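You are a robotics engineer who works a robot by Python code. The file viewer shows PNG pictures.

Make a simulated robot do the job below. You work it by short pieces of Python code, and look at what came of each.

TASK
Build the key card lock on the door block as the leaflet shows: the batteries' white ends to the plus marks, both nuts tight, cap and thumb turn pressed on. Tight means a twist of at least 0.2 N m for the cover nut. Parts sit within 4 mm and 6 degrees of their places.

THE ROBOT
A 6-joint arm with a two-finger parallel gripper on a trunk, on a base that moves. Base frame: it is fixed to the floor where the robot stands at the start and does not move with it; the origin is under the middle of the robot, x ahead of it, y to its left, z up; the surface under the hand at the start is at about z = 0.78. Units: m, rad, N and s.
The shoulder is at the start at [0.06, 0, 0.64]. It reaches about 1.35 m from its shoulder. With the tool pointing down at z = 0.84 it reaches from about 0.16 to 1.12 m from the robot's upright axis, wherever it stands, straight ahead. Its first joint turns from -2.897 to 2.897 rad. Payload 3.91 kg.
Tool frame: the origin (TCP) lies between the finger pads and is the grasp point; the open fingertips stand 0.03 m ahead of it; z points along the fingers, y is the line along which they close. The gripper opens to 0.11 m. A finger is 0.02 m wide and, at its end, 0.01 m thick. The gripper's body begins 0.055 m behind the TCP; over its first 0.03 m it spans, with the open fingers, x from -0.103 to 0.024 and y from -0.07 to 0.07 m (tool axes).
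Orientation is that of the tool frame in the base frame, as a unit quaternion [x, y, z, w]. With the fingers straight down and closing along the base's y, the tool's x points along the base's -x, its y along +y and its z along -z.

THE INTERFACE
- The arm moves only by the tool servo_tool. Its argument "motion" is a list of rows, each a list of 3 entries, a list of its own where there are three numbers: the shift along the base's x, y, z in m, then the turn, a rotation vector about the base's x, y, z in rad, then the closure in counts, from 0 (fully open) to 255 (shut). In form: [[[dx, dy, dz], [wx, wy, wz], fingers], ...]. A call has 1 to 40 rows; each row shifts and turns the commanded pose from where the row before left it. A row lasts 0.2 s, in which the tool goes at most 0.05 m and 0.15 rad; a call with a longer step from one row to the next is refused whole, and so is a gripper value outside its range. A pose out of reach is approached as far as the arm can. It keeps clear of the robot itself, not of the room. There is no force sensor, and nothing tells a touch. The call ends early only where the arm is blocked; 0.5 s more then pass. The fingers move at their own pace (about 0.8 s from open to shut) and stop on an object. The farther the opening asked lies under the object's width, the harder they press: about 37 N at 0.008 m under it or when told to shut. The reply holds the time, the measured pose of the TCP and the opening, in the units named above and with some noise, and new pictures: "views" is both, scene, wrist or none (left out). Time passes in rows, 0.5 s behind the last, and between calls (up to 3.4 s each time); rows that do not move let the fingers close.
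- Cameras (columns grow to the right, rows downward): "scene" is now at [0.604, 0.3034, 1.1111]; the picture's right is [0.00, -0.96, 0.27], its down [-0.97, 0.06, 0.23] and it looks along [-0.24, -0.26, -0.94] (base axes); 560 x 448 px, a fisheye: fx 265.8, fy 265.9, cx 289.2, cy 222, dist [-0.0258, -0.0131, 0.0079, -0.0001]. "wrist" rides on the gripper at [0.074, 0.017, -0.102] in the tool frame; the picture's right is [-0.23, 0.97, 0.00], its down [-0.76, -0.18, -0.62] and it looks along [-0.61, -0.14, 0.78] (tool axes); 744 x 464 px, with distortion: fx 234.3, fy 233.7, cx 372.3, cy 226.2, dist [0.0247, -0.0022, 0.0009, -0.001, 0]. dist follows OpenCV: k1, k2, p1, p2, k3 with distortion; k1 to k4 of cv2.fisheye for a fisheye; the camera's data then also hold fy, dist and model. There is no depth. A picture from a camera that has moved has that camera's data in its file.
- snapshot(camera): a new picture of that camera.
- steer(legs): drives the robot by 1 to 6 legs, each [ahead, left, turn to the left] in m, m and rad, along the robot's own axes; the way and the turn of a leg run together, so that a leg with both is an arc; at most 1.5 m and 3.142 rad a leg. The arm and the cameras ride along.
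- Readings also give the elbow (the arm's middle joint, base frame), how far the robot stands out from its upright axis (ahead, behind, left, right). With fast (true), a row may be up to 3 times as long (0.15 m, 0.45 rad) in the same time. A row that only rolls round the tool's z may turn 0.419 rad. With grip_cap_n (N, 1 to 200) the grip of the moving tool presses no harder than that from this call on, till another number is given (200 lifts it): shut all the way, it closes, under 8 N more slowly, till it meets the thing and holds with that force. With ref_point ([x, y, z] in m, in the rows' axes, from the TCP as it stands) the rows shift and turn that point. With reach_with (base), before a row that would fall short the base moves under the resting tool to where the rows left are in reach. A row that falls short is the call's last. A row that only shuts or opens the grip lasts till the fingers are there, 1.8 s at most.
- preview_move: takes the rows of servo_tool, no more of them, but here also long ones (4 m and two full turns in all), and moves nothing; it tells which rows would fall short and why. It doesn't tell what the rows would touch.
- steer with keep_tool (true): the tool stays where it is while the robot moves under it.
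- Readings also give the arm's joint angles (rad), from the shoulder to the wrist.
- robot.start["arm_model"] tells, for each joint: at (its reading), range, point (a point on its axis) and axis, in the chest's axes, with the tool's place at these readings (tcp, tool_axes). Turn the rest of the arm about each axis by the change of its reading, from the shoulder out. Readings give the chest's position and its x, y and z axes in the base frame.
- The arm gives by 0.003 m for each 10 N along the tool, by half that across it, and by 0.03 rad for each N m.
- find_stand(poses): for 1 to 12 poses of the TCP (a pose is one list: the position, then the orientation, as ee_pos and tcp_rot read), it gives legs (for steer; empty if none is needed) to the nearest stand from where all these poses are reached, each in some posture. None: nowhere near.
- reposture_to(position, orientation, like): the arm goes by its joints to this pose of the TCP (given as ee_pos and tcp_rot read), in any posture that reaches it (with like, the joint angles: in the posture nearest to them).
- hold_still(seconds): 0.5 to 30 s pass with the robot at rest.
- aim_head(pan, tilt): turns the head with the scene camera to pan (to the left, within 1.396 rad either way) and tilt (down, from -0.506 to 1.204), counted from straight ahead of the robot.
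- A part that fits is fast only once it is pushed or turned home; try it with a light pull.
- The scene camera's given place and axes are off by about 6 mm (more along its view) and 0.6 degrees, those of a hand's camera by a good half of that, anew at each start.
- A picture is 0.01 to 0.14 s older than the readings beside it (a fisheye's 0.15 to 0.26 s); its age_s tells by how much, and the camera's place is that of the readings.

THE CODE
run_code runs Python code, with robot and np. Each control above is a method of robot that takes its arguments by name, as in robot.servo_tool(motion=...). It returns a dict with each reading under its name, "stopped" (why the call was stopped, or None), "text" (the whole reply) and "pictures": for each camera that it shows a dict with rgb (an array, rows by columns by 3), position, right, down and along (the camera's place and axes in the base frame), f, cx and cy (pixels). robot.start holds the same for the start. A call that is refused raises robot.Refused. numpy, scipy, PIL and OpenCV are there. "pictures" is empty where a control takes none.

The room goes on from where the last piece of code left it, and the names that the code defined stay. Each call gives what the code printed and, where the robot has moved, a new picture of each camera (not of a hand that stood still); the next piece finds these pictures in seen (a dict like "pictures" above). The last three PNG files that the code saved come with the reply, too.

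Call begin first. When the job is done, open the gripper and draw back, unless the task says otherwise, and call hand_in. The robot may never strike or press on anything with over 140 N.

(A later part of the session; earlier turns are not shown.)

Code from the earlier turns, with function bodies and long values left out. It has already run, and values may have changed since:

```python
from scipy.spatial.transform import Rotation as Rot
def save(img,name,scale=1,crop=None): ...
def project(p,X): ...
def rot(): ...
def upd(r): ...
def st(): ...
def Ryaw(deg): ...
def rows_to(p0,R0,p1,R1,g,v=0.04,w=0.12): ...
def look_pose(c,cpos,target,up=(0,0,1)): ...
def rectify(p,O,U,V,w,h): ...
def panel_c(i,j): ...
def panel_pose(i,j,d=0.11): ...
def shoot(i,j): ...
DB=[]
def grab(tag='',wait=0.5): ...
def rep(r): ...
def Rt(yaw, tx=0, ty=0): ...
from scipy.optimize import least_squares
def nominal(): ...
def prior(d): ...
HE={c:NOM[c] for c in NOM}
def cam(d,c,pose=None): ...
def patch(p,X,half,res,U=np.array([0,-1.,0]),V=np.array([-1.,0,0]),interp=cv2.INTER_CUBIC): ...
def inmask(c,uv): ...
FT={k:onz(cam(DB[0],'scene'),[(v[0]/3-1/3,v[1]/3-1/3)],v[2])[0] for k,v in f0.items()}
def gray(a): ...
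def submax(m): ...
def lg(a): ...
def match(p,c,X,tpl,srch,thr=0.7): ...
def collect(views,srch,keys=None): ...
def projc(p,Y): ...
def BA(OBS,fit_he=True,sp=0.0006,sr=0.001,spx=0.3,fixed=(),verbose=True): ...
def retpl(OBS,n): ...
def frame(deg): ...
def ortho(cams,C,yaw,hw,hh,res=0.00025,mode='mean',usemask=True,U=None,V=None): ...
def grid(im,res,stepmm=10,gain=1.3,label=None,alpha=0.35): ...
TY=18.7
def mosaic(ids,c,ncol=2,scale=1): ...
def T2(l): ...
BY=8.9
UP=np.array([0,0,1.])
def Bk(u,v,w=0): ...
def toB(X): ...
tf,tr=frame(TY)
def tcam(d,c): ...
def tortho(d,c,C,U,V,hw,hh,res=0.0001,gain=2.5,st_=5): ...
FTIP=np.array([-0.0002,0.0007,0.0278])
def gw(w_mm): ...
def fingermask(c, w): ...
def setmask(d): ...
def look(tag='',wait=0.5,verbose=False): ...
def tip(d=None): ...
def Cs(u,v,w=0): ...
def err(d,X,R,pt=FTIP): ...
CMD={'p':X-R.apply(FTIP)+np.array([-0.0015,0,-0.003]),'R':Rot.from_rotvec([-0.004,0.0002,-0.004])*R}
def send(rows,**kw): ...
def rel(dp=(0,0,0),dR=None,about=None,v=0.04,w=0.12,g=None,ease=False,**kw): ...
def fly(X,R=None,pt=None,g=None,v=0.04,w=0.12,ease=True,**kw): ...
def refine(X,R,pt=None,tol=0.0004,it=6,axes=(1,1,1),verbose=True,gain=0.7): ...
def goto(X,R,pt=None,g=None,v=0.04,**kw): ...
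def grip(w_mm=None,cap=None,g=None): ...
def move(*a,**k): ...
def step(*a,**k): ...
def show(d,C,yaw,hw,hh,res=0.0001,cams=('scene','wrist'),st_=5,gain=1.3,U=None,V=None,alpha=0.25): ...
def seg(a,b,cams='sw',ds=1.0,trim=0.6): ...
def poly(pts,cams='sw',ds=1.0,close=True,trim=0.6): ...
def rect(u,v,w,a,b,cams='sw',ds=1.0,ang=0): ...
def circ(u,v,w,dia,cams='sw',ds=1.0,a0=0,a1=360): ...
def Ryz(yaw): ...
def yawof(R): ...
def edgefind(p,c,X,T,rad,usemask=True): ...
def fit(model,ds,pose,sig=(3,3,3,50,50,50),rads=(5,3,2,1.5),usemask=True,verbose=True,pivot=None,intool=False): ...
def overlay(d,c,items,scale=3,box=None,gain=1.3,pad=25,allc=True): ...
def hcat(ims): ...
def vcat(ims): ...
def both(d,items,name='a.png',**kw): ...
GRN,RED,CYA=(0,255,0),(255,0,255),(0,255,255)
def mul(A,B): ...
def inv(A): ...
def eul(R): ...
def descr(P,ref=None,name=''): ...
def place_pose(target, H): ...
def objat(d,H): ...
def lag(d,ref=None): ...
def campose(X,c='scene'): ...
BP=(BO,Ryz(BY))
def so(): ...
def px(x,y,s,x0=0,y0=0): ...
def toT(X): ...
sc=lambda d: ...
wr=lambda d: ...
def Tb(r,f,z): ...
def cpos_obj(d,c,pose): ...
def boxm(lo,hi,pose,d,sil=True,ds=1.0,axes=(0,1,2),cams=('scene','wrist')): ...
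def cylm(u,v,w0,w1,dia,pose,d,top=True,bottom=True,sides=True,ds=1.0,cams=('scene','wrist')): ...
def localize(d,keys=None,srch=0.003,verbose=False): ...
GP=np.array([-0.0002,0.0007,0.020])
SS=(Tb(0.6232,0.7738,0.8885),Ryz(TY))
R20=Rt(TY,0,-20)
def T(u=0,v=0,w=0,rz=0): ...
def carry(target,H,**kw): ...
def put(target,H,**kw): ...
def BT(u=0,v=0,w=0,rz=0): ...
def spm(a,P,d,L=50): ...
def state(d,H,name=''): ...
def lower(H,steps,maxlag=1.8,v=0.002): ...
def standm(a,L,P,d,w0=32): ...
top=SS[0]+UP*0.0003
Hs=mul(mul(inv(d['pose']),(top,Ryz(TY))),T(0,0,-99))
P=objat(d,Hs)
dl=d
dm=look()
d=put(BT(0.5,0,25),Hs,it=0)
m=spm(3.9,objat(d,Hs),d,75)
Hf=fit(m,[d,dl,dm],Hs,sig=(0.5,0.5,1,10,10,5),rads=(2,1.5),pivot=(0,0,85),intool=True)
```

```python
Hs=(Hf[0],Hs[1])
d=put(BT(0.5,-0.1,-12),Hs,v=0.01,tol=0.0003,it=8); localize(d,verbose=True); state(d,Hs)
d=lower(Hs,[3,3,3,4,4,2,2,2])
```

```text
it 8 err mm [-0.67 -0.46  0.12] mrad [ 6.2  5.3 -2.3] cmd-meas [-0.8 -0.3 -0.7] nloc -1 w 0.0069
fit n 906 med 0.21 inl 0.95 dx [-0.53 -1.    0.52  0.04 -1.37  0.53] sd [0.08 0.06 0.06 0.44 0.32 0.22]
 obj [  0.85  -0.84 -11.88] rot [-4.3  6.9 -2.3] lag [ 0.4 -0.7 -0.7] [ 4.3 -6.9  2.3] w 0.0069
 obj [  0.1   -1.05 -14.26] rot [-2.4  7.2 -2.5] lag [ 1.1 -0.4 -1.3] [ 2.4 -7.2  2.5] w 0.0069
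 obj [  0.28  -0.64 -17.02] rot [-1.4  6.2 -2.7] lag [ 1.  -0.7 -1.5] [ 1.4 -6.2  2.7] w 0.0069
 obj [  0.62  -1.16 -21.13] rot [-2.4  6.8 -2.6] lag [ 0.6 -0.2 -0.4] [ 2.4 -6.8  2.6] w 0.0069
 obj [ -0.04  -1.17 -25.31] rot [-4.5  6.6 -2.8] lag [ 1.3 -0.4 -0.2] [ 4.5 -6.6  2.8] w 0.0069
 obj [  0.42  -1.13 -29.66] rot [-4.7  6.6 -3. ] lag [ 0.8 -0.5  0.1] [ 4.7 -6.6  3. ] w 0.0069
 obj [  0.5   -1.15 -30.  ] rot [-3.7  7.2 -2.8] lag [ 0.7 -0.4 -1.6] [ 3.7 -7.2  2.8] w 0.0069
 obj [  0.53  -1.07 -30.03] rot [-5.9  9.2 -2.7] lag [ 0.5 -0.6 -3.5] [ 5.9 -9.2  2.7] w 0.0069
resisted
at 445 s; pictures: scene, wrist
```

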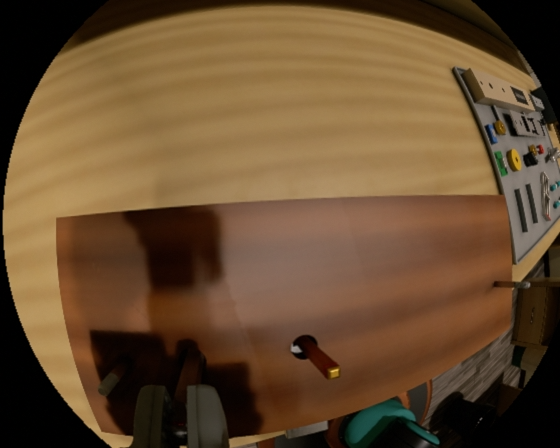

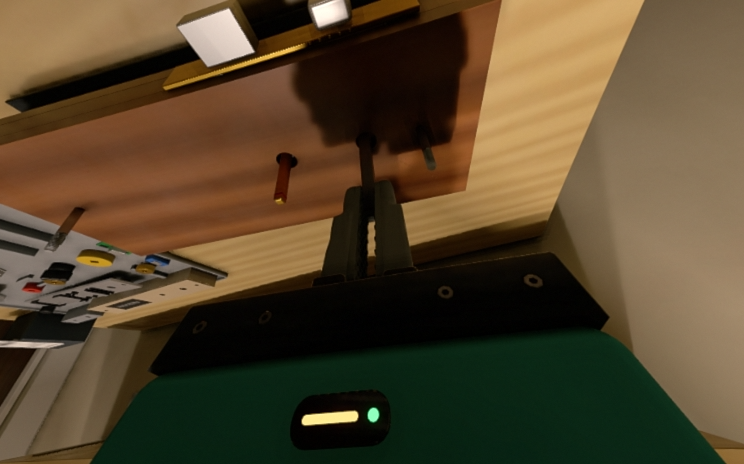

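```python
rel([0,0,0.0028],v=0.002); d=look(); state(d,Hs)
print(grip(24)); rel([0,0,0.04],v=0.01); d=look()
V1=[d]
for (u,v,w,R) in [(20,-80,110,Ryaw(BY)),(-30,-50,105,Rt(BY,0,-15)),(130,-40,100,Rt(BY,0,-15)),(240,-70,90,Ryaw(BY)),(280,-20,85,Rt(BY,0,-15))]:
    V1.append(goto(Bk(u,v,w),R,it=0))
def multi(fn,P,ds,**kw):
    # fit with a view dependent model
    return fitm([(d,fn(P,d)) for d in ds],P,**kw)
def fitm(dm,pose,sig=(3,3,3,50,50,50),rads=(3,2,1.5),usemask=True,verbose=True,pivot=None,intool=False):
    p0,R0=pose; x=np.zeros(6); sg=np.array(sig,float)/1000; pv=np.zeros(3) if pivot is None else np.array(pivot)/1000
    def ps(x): R=R0*Rot.from_rotvec(x[3:]); return p0+R0.apply(x[:3]+pv)-R.apply(pv),R
    for rad in rads:
        M=[]; p_,R_=ps(x)
        for d,model in dm:
            setmask(d)
            for c in HE:
                mm=[m for m in model if c[0] in m['cams']]
                if not mm: continue
                P=np.vstack([m['P'] for m in mm]); T_=np.vstack([m['T'] for m in mm]); p=tcam(d,c) if intool else cam(d,c)
                X=p_+R_.apply(P); q,n,ok,g=edgefind(p,c,X,R_.apply(T_),rad,usemask)
                L=np.linalg.norm(X-p['position'],axis=1); wd=1/np.sqrt(1+(0.00015*p['f']/L/0.3)**2)
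                if ok.any(): M.append((p,P[ok],q[ok],n[ok],(np.sqrt(np.minimum(g,25)/25)*wd)[ok]))
        if not M: print('no edges'); return pose
        sc=max(0.35,rad*0.2)
        def f(x,raw=False):
            p_,R_=ps(x); e=np.concatenate([((project(p,p_+R_.apply(P))-q)*n).sum(1)*(1 if raw else w) for p,P,q,n,w in M])
            if raw: return e
            e=e/sc; return np.r_[np.sign(e)*np.sqrt(np.log1p(e**2))*0.7,x/sg]
        s=least_squares(f,x,x_scale=1e-3); x=s.x
    e=f(x,True); sd=np.sqrt(np.diag(np.linalg.inv(s.jac.T@s.jac)))*1000
    if verbose: print('fit n',len(e),'med',np.median(np.abs(e)).round(2),'inl',(np.abs(e)<0.7).mean().round(2),'dx',(x*1000).round(2),'sd',sd.round(2))
    return ps(x)
def fit(model,ds,pose,**kw):
    if isinstance(ds,dict): ds=[ds]
    return fitm([(d,model) for d in ds],pose,**kw)
PS=multi(lambda P,d:standm(3.9,99,P,d),BT(0.5,-0.8,-30),V1[:4],sig=(1,1,1,20,20,40)); descr(PS,BP); descr(mul(PS,T(0,0,99)),BP,'top')
PB=multi(lambda P,d:standm(2.9,70,P,d),BT(65,0.5,-30),V1[:4],sig=(1,1,1,20,20,40)); descr(PB,BP); descr(mul(PB,T(0,0,70)),BP,'top')
stud=lambda P,d: cylm(0,0,0,38,6,P,d,ds=0.5)
SL=multi(stud,BT(-40,0,0),V1[:3],sig=(1,1,1,1,1,1)); descr(SL,BP)
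SR=multi(stud,BT(256,0,0),V1[3:],sig=(1,1,1,1,1,1)); descr(SR,BP)
d=V1[2]; a=overlay(d,'scene',[(standm(3.9,99,PS,d),PS,GRN),(standm(2.9,70,PB,d),PB,GRN),(stud(SL,d),SL,GRN)],scale=None,allc=False)
b=overlay(d,'wrist',[(standm(3.9,99,PS,d),PS,GRN),(standm(2.9,70,PB,d),PB,GRN),(stud(SL,d),SL,GRN)],scale=None,allc=False)
save(hcat([a,b]),'a.png')
save(hcat([overlay(d,c,[(stud(SR,d),SR,GRN)],scale=7,allc=False,pad=15) for d in V1[4:] for c in HE]),'b.png')
```

```text
obj [  0.94  -0.13 -29.99] rot [-5.3  7.  -2.9] lag [ 0.3 -1.5 -0.8] [ 5.3 -7.   2.9] w 0.0069
0.0239
it 0 err mm [ 0.49  0.56 -0.04] mrad [ 3.5  8.2 -4. ] cmd-meas [-0.7 -0.5  0. ] nloc -1 w 0.0239
it 0 err mm [1.14 0.14 1.34] mrad [ 2.6  8.2 -2.9] cmd-meas [-1.4 -0.1 -1.4] nloc -1 w 0.0239
it 0 err mm [1.74 0.1  0.44] mrad [ 3.3  9.4 -3.7] cmd-meas [-2.  -0.  -0.5] nloc -1 w 0.0239
it 0 err mm [0.45 0.1  0.24] mrad [ 6.4  1.3 -3.8] cmd-meas [-0.5  0.1 -0.2] nloc -1 w 0.0239
it 0 err mm [ 1.22  1.31 -0.79] mrad [4.5 7.9 1. ] cmd-meas [-1.4 -1.2  0.7] nloc -1 w 0.0239
fit n 1108 med 0.27 inl 0.88 dx [  0.36   0.94   1.18   5.81   4.88 -23.14] sd [0.09 0.09 0.06 1.14 1.16 7.66]
 pos mm [  0.86   0.14 -28.82] rot mrad [  5.8   4.9 -23.1]
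top pos mm [ 1.34 -0.44 70.18] rot mrad [  5.8   4.9 -23.1]
fit n 843 med 0.34 inl 0.78 dx [  0.66  -0.53  -1.19 -10.97  -4.97   1.95] sd [ 0.18  0.15  0.1   2.63  3.16 12.5 ]
 pos mm [ 65.66  -0.03 -31.19] rot mrad [-11.  -5.   2.]
top pos mm [65.31  0.74 38.81] rot mrad [-11.  -5.   2.]
fit n 962 med 0.26 inl 0.83 dx [ 0.21  0.08  0.72 -0.46 -0.58  0.  ] sd [0.04 0.04 0.13 0.92 0.94 1.  ]
 pos mm [-39.79   0.08   0.72] rot mrad [-0.5 -0.6  0. ]
fit n 1196 med 0.3 inl 0.82 dx [-0.3   0.18  0.94 -0.54  0.03  0.  ] sd [0.03 0.04 0.11 0.91 0.9  1.  ]
 pos mm [255.7    0.18   0.94] rot mrad [-0.5  0.   0. ]
at 461 s; pictures: scene, wrist, a.png, b.png
```

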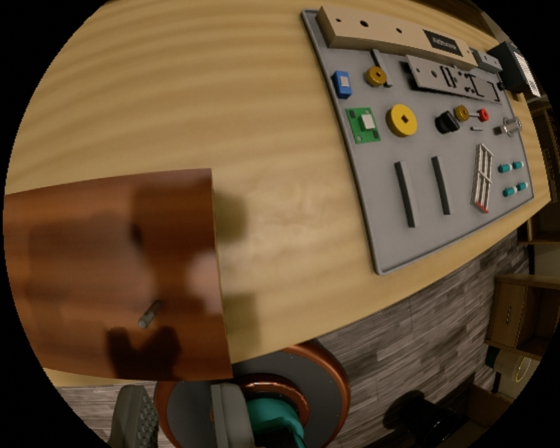

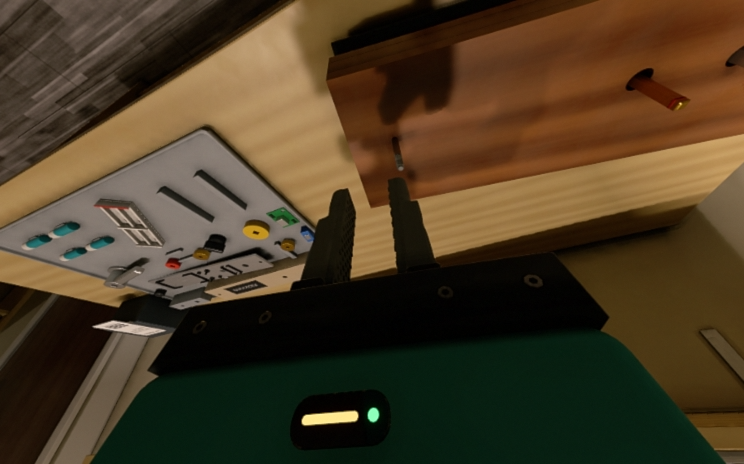

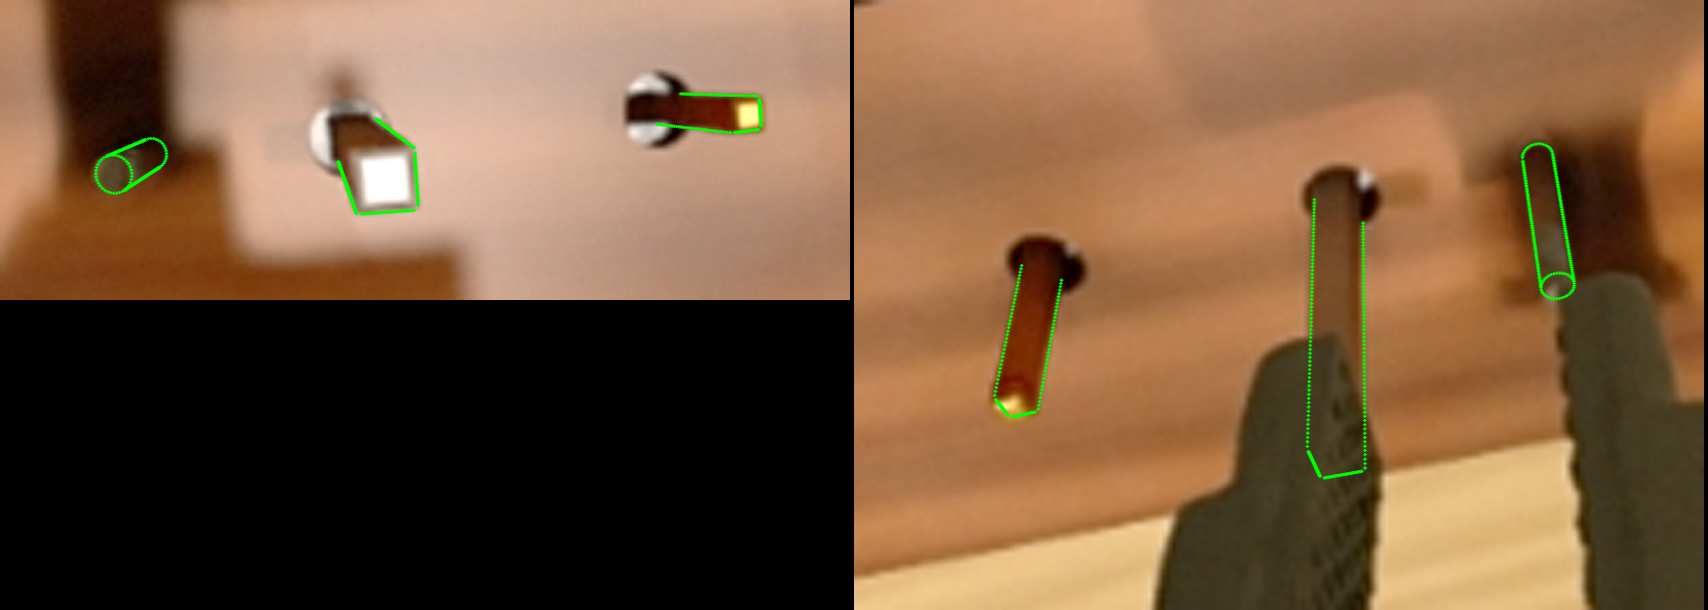

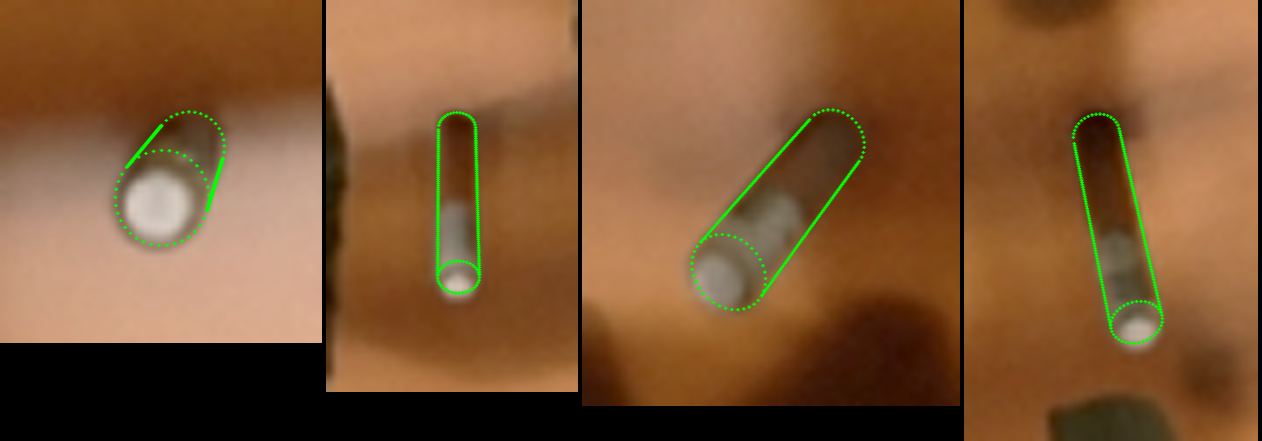

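```python
fly(Bk(330,0,130),Ryaw(BY))
PV=[]
for (r_,f_,z,R) in [(0.36,0.62,0.90,Ryaw(TY)),(0.46,0.62,0.89,Ryaw(TY)),(0.56,0.62,0.90,Ryaw(TY)),(0.62,0.62,0.91,Ryaw(TY)),(0.50,0.69,0.90,Ryaw(TY-90)),(0.40,0.69,0.89,Ryaw(TY-90))]:
    PV.append(goto(Tb(r_,f_,z),R,it=0,g=gw(59)))
print(toT(FT['pl1']),toT(FT['pl2']),toT(FT['pl3']),toT(FT['br3']),toT(FT['br5']))
tilt=-np.arctan(0.0535); PR=Ryz(TY-1.0)*Rot.from_euler('y',0.0535)
PL=(FT['pl2'].copy(),PR)
def oshow(ds,P,c,hw,hh,res,st_=10,gain=1.1,cams=('scene','wrist')):
    cs=[]
    for d in ds: cs+=[cam(d,k) for k in cams]
    setmask(ds[0])
    return grid(ortho(cs,mul(P,T(*c))[0],0,hw,hh,res,U=P[1].apply([1,0,0]),V=P[1].apply([0,-1,0])),res,st_,gain=gain,alpha=0.25)
save(vcat([oshow(PV,PL,(30,0,0),0.09,0.045,0.0001),oshow(PV,PL,(190,0,0),0.09,0.035,0.0001)]),'a.png')
```

```text
it 0 err mm [ 0.06  1.28 -0.67] mrad [ 8.2  2.3 -6.6] cmd-meas [-0.1 -1.1  0.7] nloc 37 w 0.0588
it 0 err mm [1.13 1.74 0.38] mrad [ 8.7  2.7 -6.7] cmd-meas [-1.2 -1.5 -0.4] nloc 33 w 0.0588
it 0 err mm [-0.46  1.47  0.02] mrad [ 8.8  2.2 -6.9] cmd-meas [ 0.4 -1.2 -0. ] nloc 21 w 0.0588
it 0 err mm [ 1.15  1.78 -0.77] mrad [ 8.4  2.2 -6.7] cmd-meas [-1.2 -1.5  0.8] nloc 13 w 0.0588
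it 0 err mm [ 1.14  1.17 -0.5 ] mrad [5.  1.2 2. ] cmd-meas [-1.2 -1.   0.5] nloc 26 w 0.0588
it 0 err mm [-0.49  0.25 -0.23] mrad [5.4 1.  2.1] cmd-meas [ 0.5 -0.1  0.2] nloc 24 w 0.0588
[0.3599 0.7015 0.8093] [0.4001 0.7009 0.8066] [0.4635 0.7008 0.8024] [0.5349 0.7196 0.8009] [0.6402 0.7231 0.795 ]
at 483 s; pictures: scene, wrist, a.png
```

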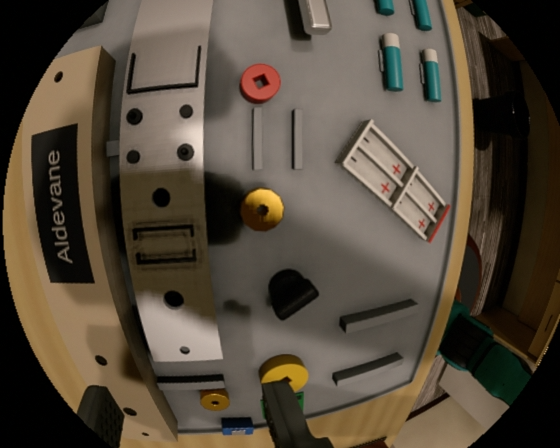

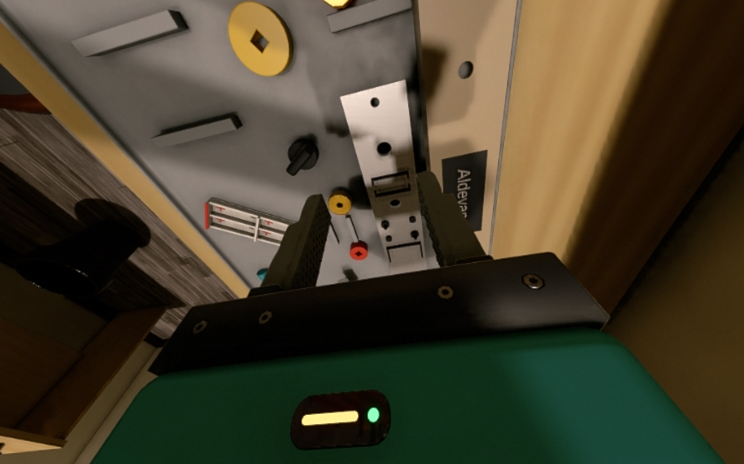

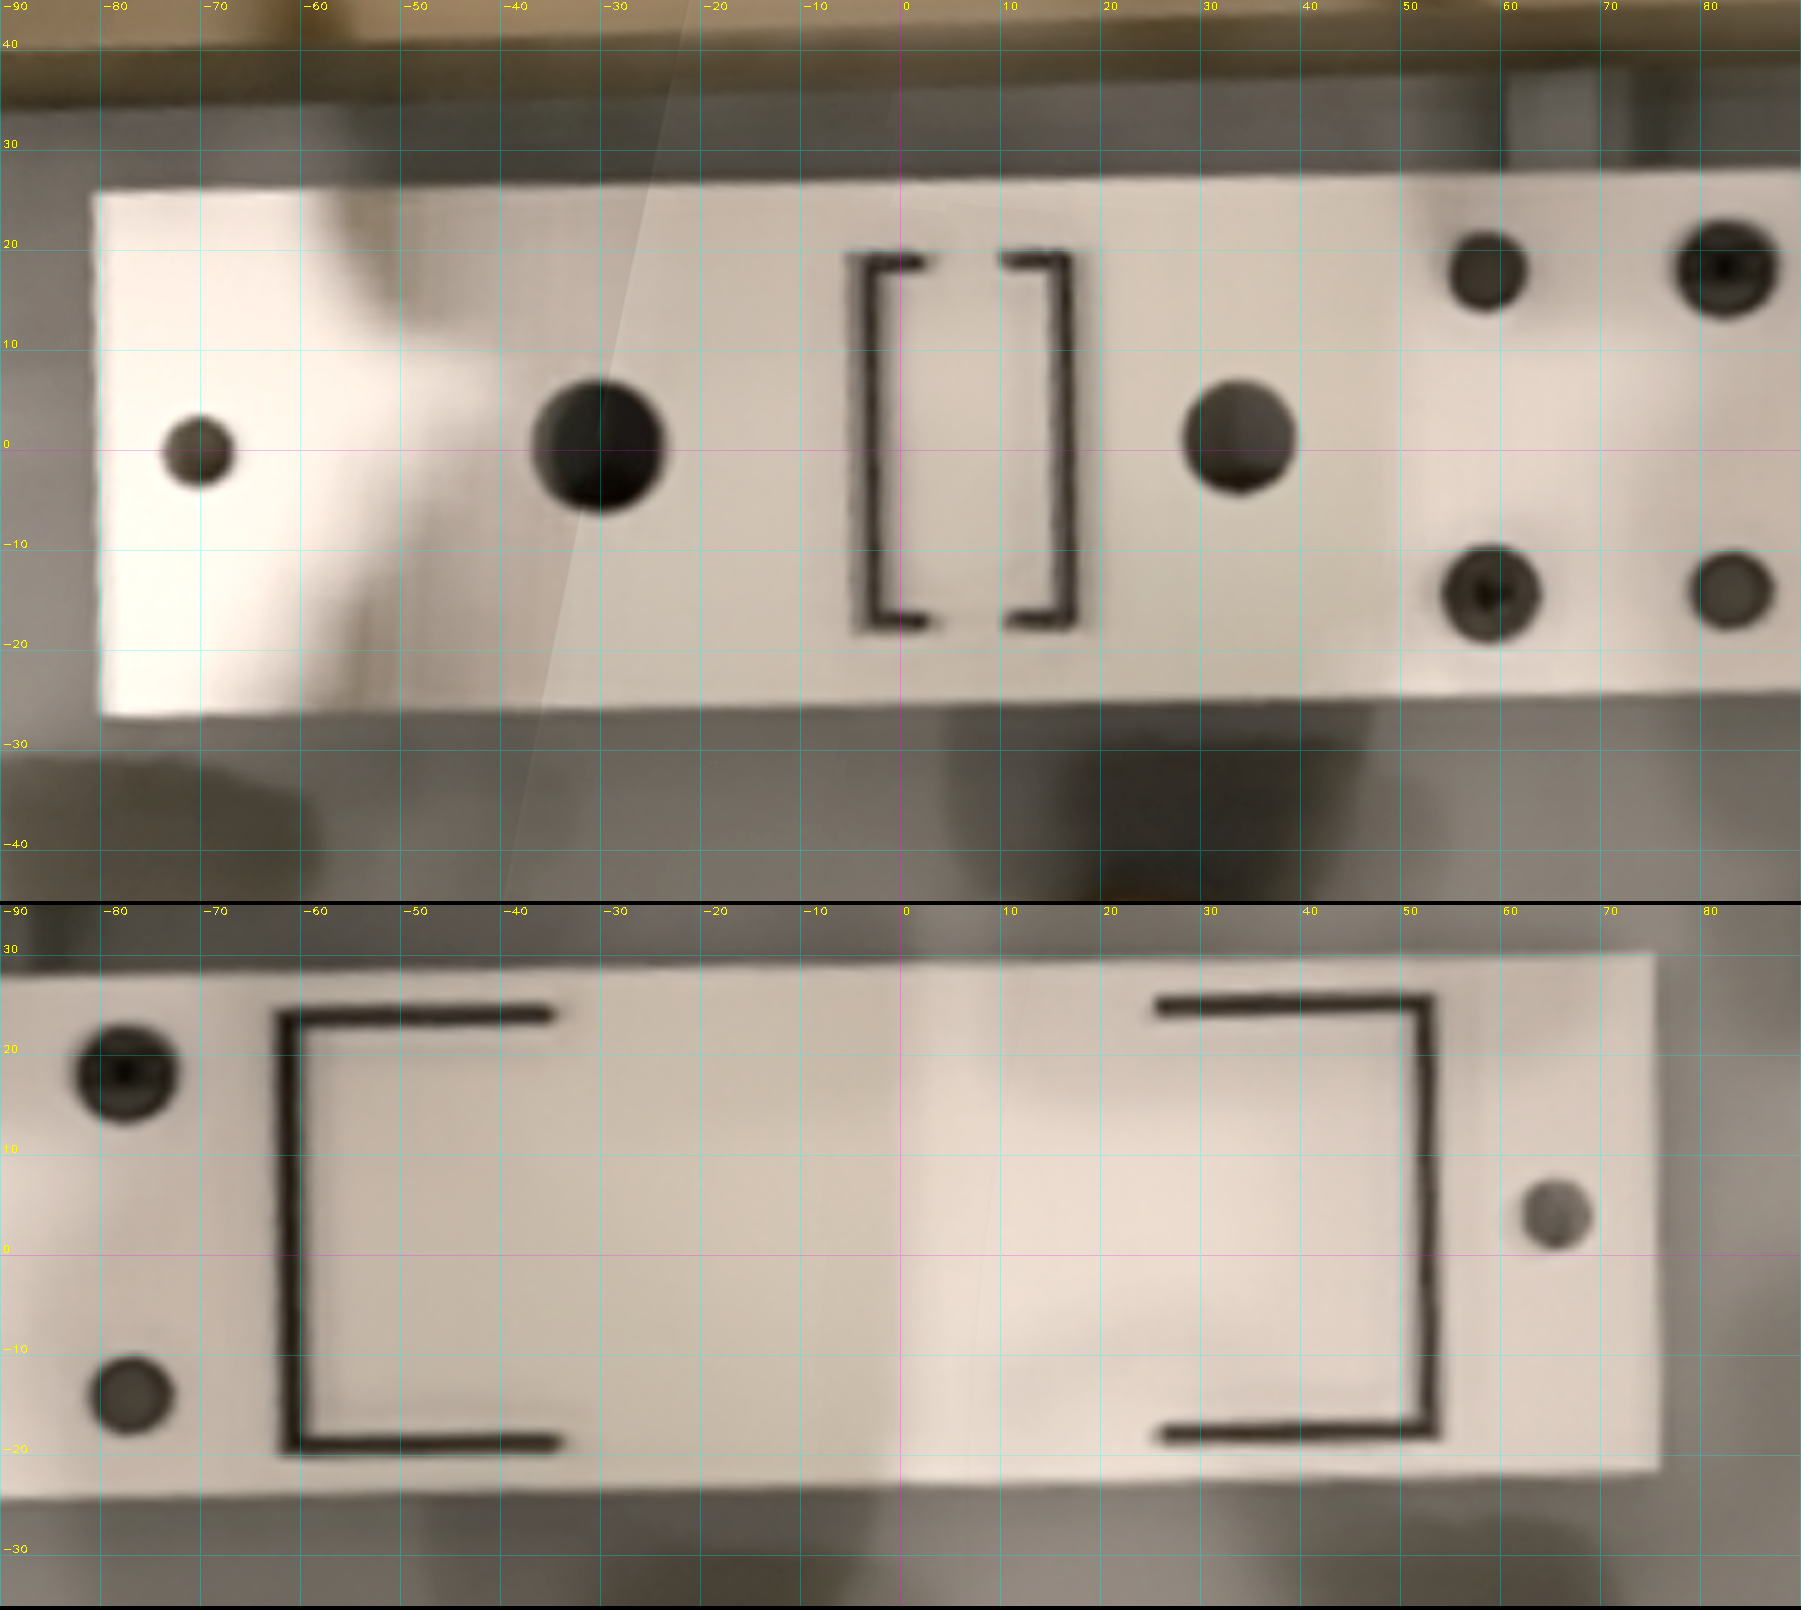

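```python
PLATE=poly([(-50,-26,0),(265.6,-26,0),(265.6,26,0),(-50,26,0)],ds=2)+circ(-40,0,0,7.2,ds=.5)+circ(0,0,0,13.3,ds=.7)+circ(64,0,0,11.4,ds=.7)+circ(255.6,0,0,7.2,ds=.5)
PL=fit(PLATE,PV,mul(PL,T(0,0.5,0,0.75)),rads=(4,2,1.5),pivot=(108,0,0)); descr(PL); print([toT(mul(PL,T(u,0,0))[0]) for u in(-50,108,266)])
CV=(FT['cv2'].copy(),Ryz(TY))
CVH=circ(-40,0,0,7.2,ds=.5)+circ(0,0,0,13.3,ds=.7)+circ(64,0,0,11.4,ds=.7)+circ(255.6,0,0,7.2,ds=.5)
CV=fit(CVH,PV+DB[1:5],CV,rads=(3,2,1.5),pivot=(108,0,0),sig=(2,2,2,2,5,20)); descr(CV); print(toT(CV[0]))
save(vcat([oshow(PV+DB[1:5],CV,(30,0,0),0.09,0.05,0.0001),oshow(PV+DB[1:5],CV,(190,0,0),0.09,0.04,0.0001)]),'a.png',0.8)
d=PV[4]
save(vcat([hcat(show(d,mul(PL,T(-30,-26,0))[0],0,0.03,0.015,0.00007,cams=('wrist',),U=tr,V=-UP,st_=2))]+[hcat(show(PV[k],mul(PL,T(100,-26,0))[0],0,0.06,0.015,0.00007,cams=('wrist',),U=tr,V=-UP,st_=2)) for k in (1,)]),'b.png')
```

```text
fit n 5222 med 0.2 inl 0.92 dx [-0.09 -0.05 -0.66  4.88  7.55  1.08] sd [0.02 0.01 0.03 1.49 0.26 0.12]
 [ 0.7925 -0.1541  0.8068] yaw 18.49 up [ 14.  -59.6 998.1]
[array([0.3502, 0.7014, 0.8098]), array([0.5079, 0.7009, 0.8002]), array([0.6656, 0.7004, 0.7905])]
fit n 1778 med 0.33 inl 0.87 dx [ 0.42 -0.45  0.07 -4.45  1.96 -0.86] sd [0.04 0.04 0.04 1.96 0.36 0.3 ]
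 [ 0.8226 -0.0278  0.816 ] yaw 18.65 up [   4.8   -0.4 1000. ]
[0.2901 0.7703 0.816 ]
at 483 s; pictures: a.png, b.png
```

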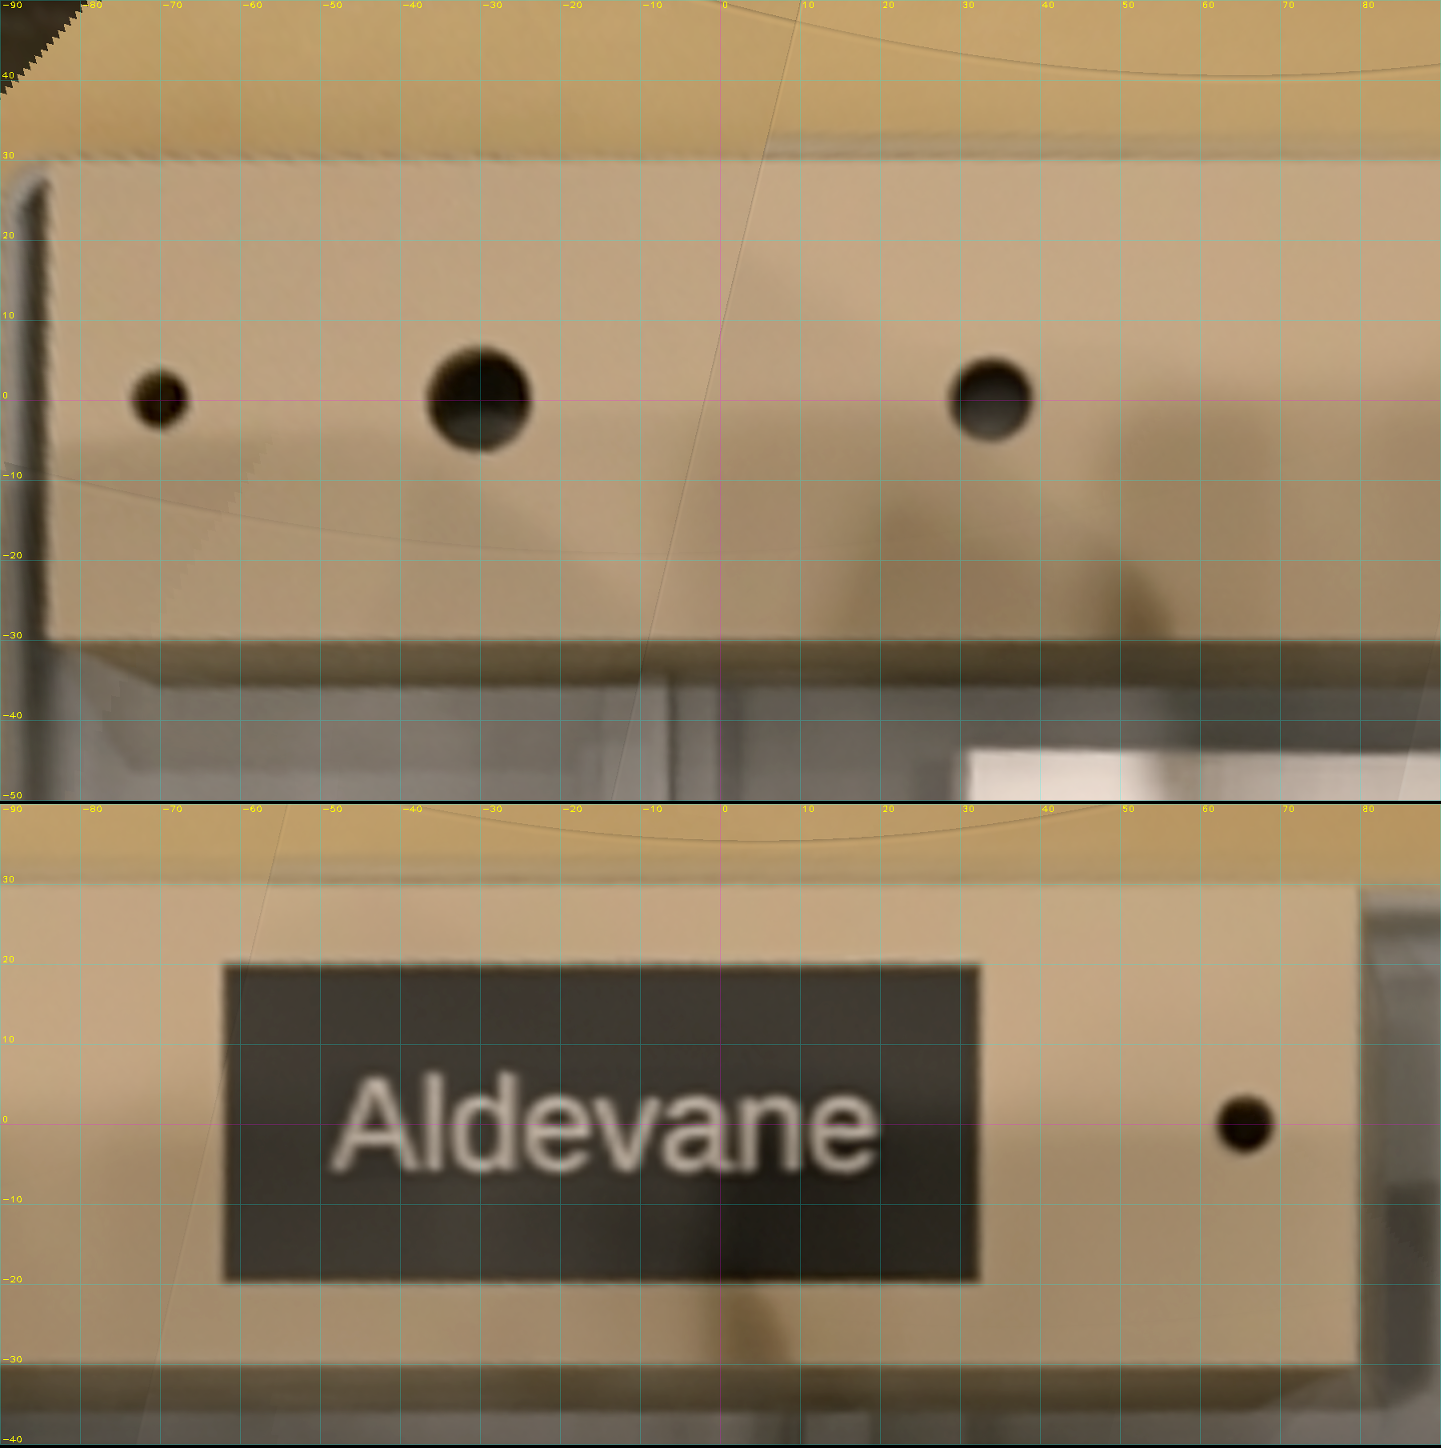

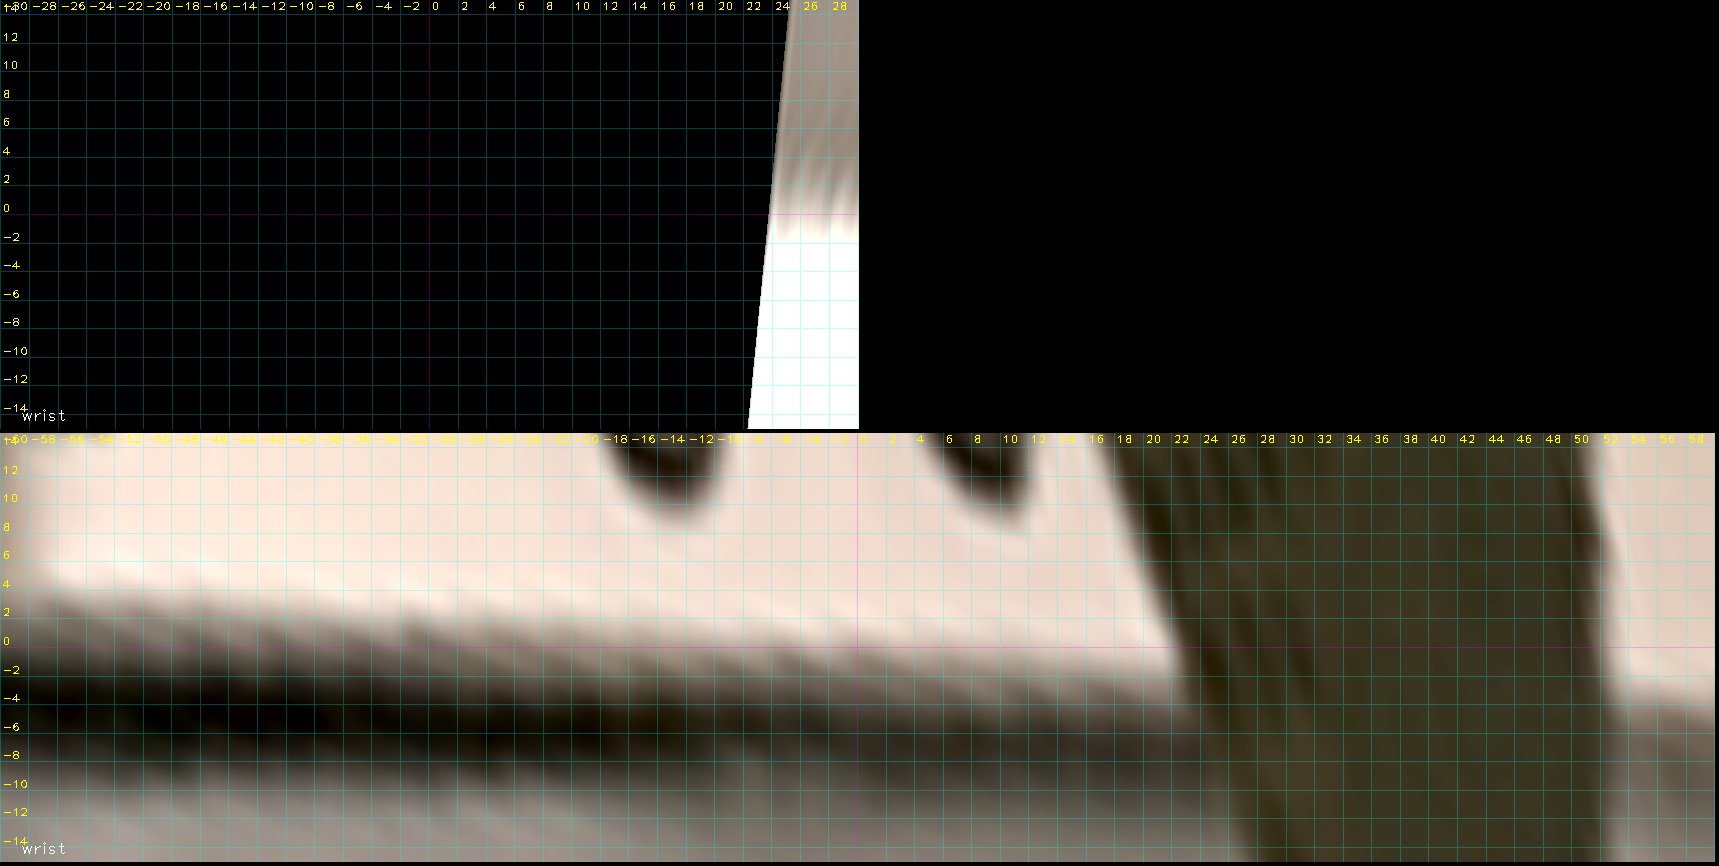

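```python
tp=CMD['p']+CMD['R'].apply(FTIP)+np.array([0.0006,0.0008,0]); CMD['R']=Rot.from_rotvec([0.0055,0.004,-0.002])*CMD['R']; CMD['p']=tp-CMD['R'].apply(FTIP)
COVER=poly([(-54,-30,0),(269.6,-30,0),(269.6,30,0),(-54,30,0)],ds=2)+circ(-40,0,0,7.2,ds=.5)+circ(0,0,0,13.2,ds=.7)+circ(64,0,0,10.6,ds=.7)+circ(255.6,0,0,7.2,ds=.5)+rect(175,0,0.2,94.6,39.6,ds=2)
def toolR(P,yaw=0,tx=0,ty=0): return P[1]*Ryz(0).inv()*Rt(yaw,tx,ty)
Rg=toolR(PL,-90)
print(grip(56))
d=goto(mul(PL,T(112,-0.5,22))[0],Rg,it=4,tol=0.0003)
P=fit(PLATE,d,PL,sig=(1,1,1,1,1,1),rads=(2,1.5),pivot=(112,0,0)); descr(P,PL)
def fingers(d):
    w=d['r']['grip_width']*1000; m=[]
    for s in(-1,1): m+=poly([(x-0.2,0.7+s*(w/2+y),27.8) for x,y in((-9.7,0),(9.7,0),(9.7,10.4),(-9.7,10.4))])
    return m
def foot(d,dz): return (fingers(d),(d['pose'][0]-UP*dz/1000,d['pose'][1]),RED)
both(d,[(PLATE,PL,GRN),(COVER,CV,CYA),foot(d,6),foot(d,22)])
```

```text
0.056
it 4 err mm [-0.9   1.51  0.73] mrad [-0.4 -7.4 -2. ] cmd-meas [ 2.1 -2.2 -0.7] nloc 4 w 0.056
fit n 138 med 0.62 inl 0.54 dx [-0.39  0.25  0.64  0.1  -0.04 -0.58] sd [0.2  0.09 0.16 1.   0.97 0.85]
 pos mm [-0.39  0.32  0.64] rot mrad [ 0.1 -0.  -0.6]
at 491 s; pictures: scene, wrist, a.png
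```

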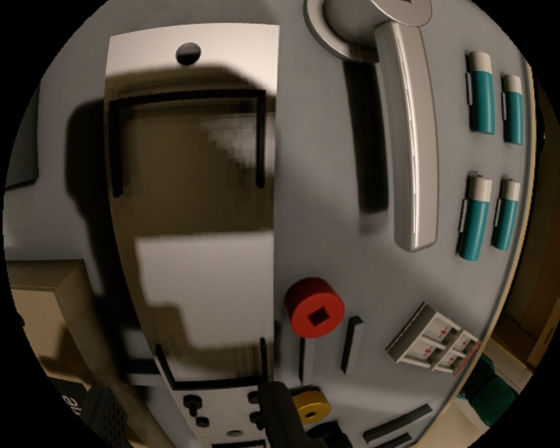

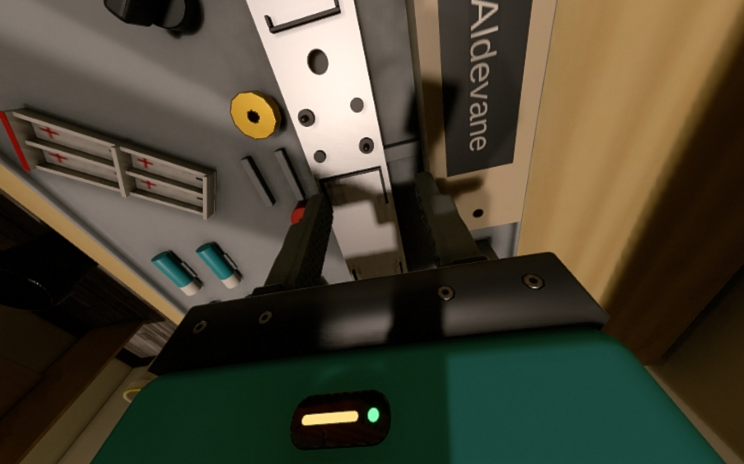

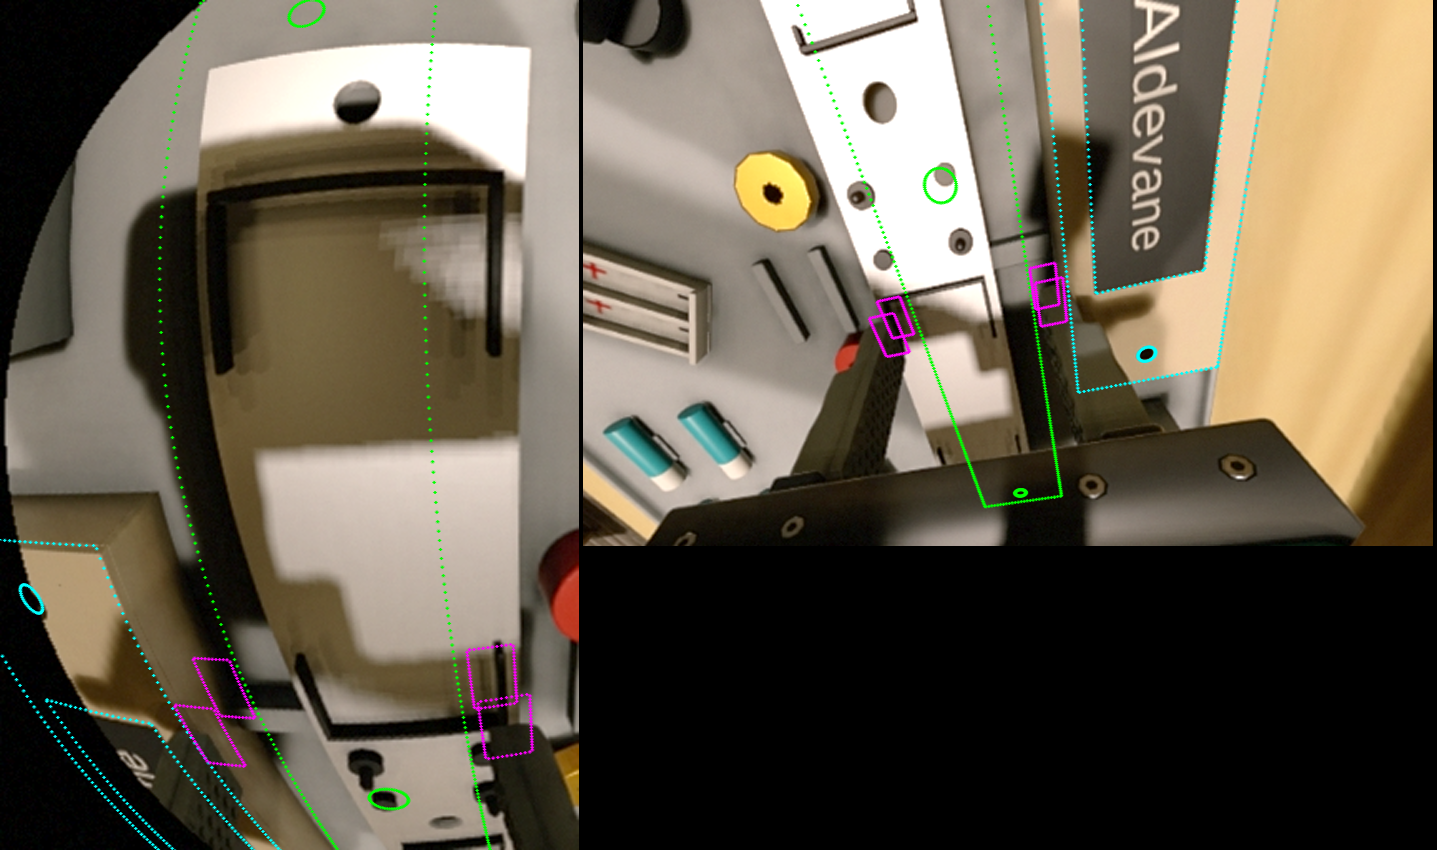

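```python
ids=list(range(len(DB)-6,len(DB)))
for i in ids: x=DB[i]; print(i,x['r']['t'],toT(prior(x)[0]+prior(x)[1].apply(FTIP)),x['r']['tcp_rot'],x['r']['joint angles'],x['r']['grip_width'])
print(toT(mul(PL,T(112,-0.5,22))[0]), toT(PL[0]))
save(mosaic(ids,'scene',3),'a.png'); save(mosaic(ids[:4],'wrist',2),'b.png')
```

```text
216 483.4 [0.3997 0.6899 0.8898] [0.582, 0.813, 0.002, -0.002] [0.216, 0.246, 0.0, 1.548, 0.005, 1.344, 1.025] 0.0588
217 487.3 [0.5136 0.6993 0.8218] [0.585, 0.811, 0.022, -0.02] [0.346, 0.398, 0.0, 1.456, 0.056, 1.309, 0.89] 0.056
218 488.3 [0.5123 0.7008 0.8228] [0.585, 0.811, 0.022, -0.02] [0.344, 0.4, 0.0, 1.454, 0.056, 1.311, 0.892] 0.056
219 489.1 [0.5123 0.7002 0.8231] [0.585, 0.811, 0.022, -0.02] [0.344, 0.4, 0.0, 1.454, 0.056, 1.311, 0.892] 0.056
220 490.2 [0.5134 0.7007 0.8213] [0.585, 0.811, 0.022, -0.02] [0.344, 0.401, 0.0, 1.454, 0.056, 1.309, 0.89] 0.056
221 491.3 [0.5125 0.6999 0.8228] [0.585, 0.811, 0.022, -0.02] [0.344, 0.4, 0.0, 1.454, 0.056, 1.311, 0.892] 0.056
[0.5132 0.7002 0.8219] [0.4001 0.7012 0.8068]
at 491 s; pictures: a.png, b.png
```

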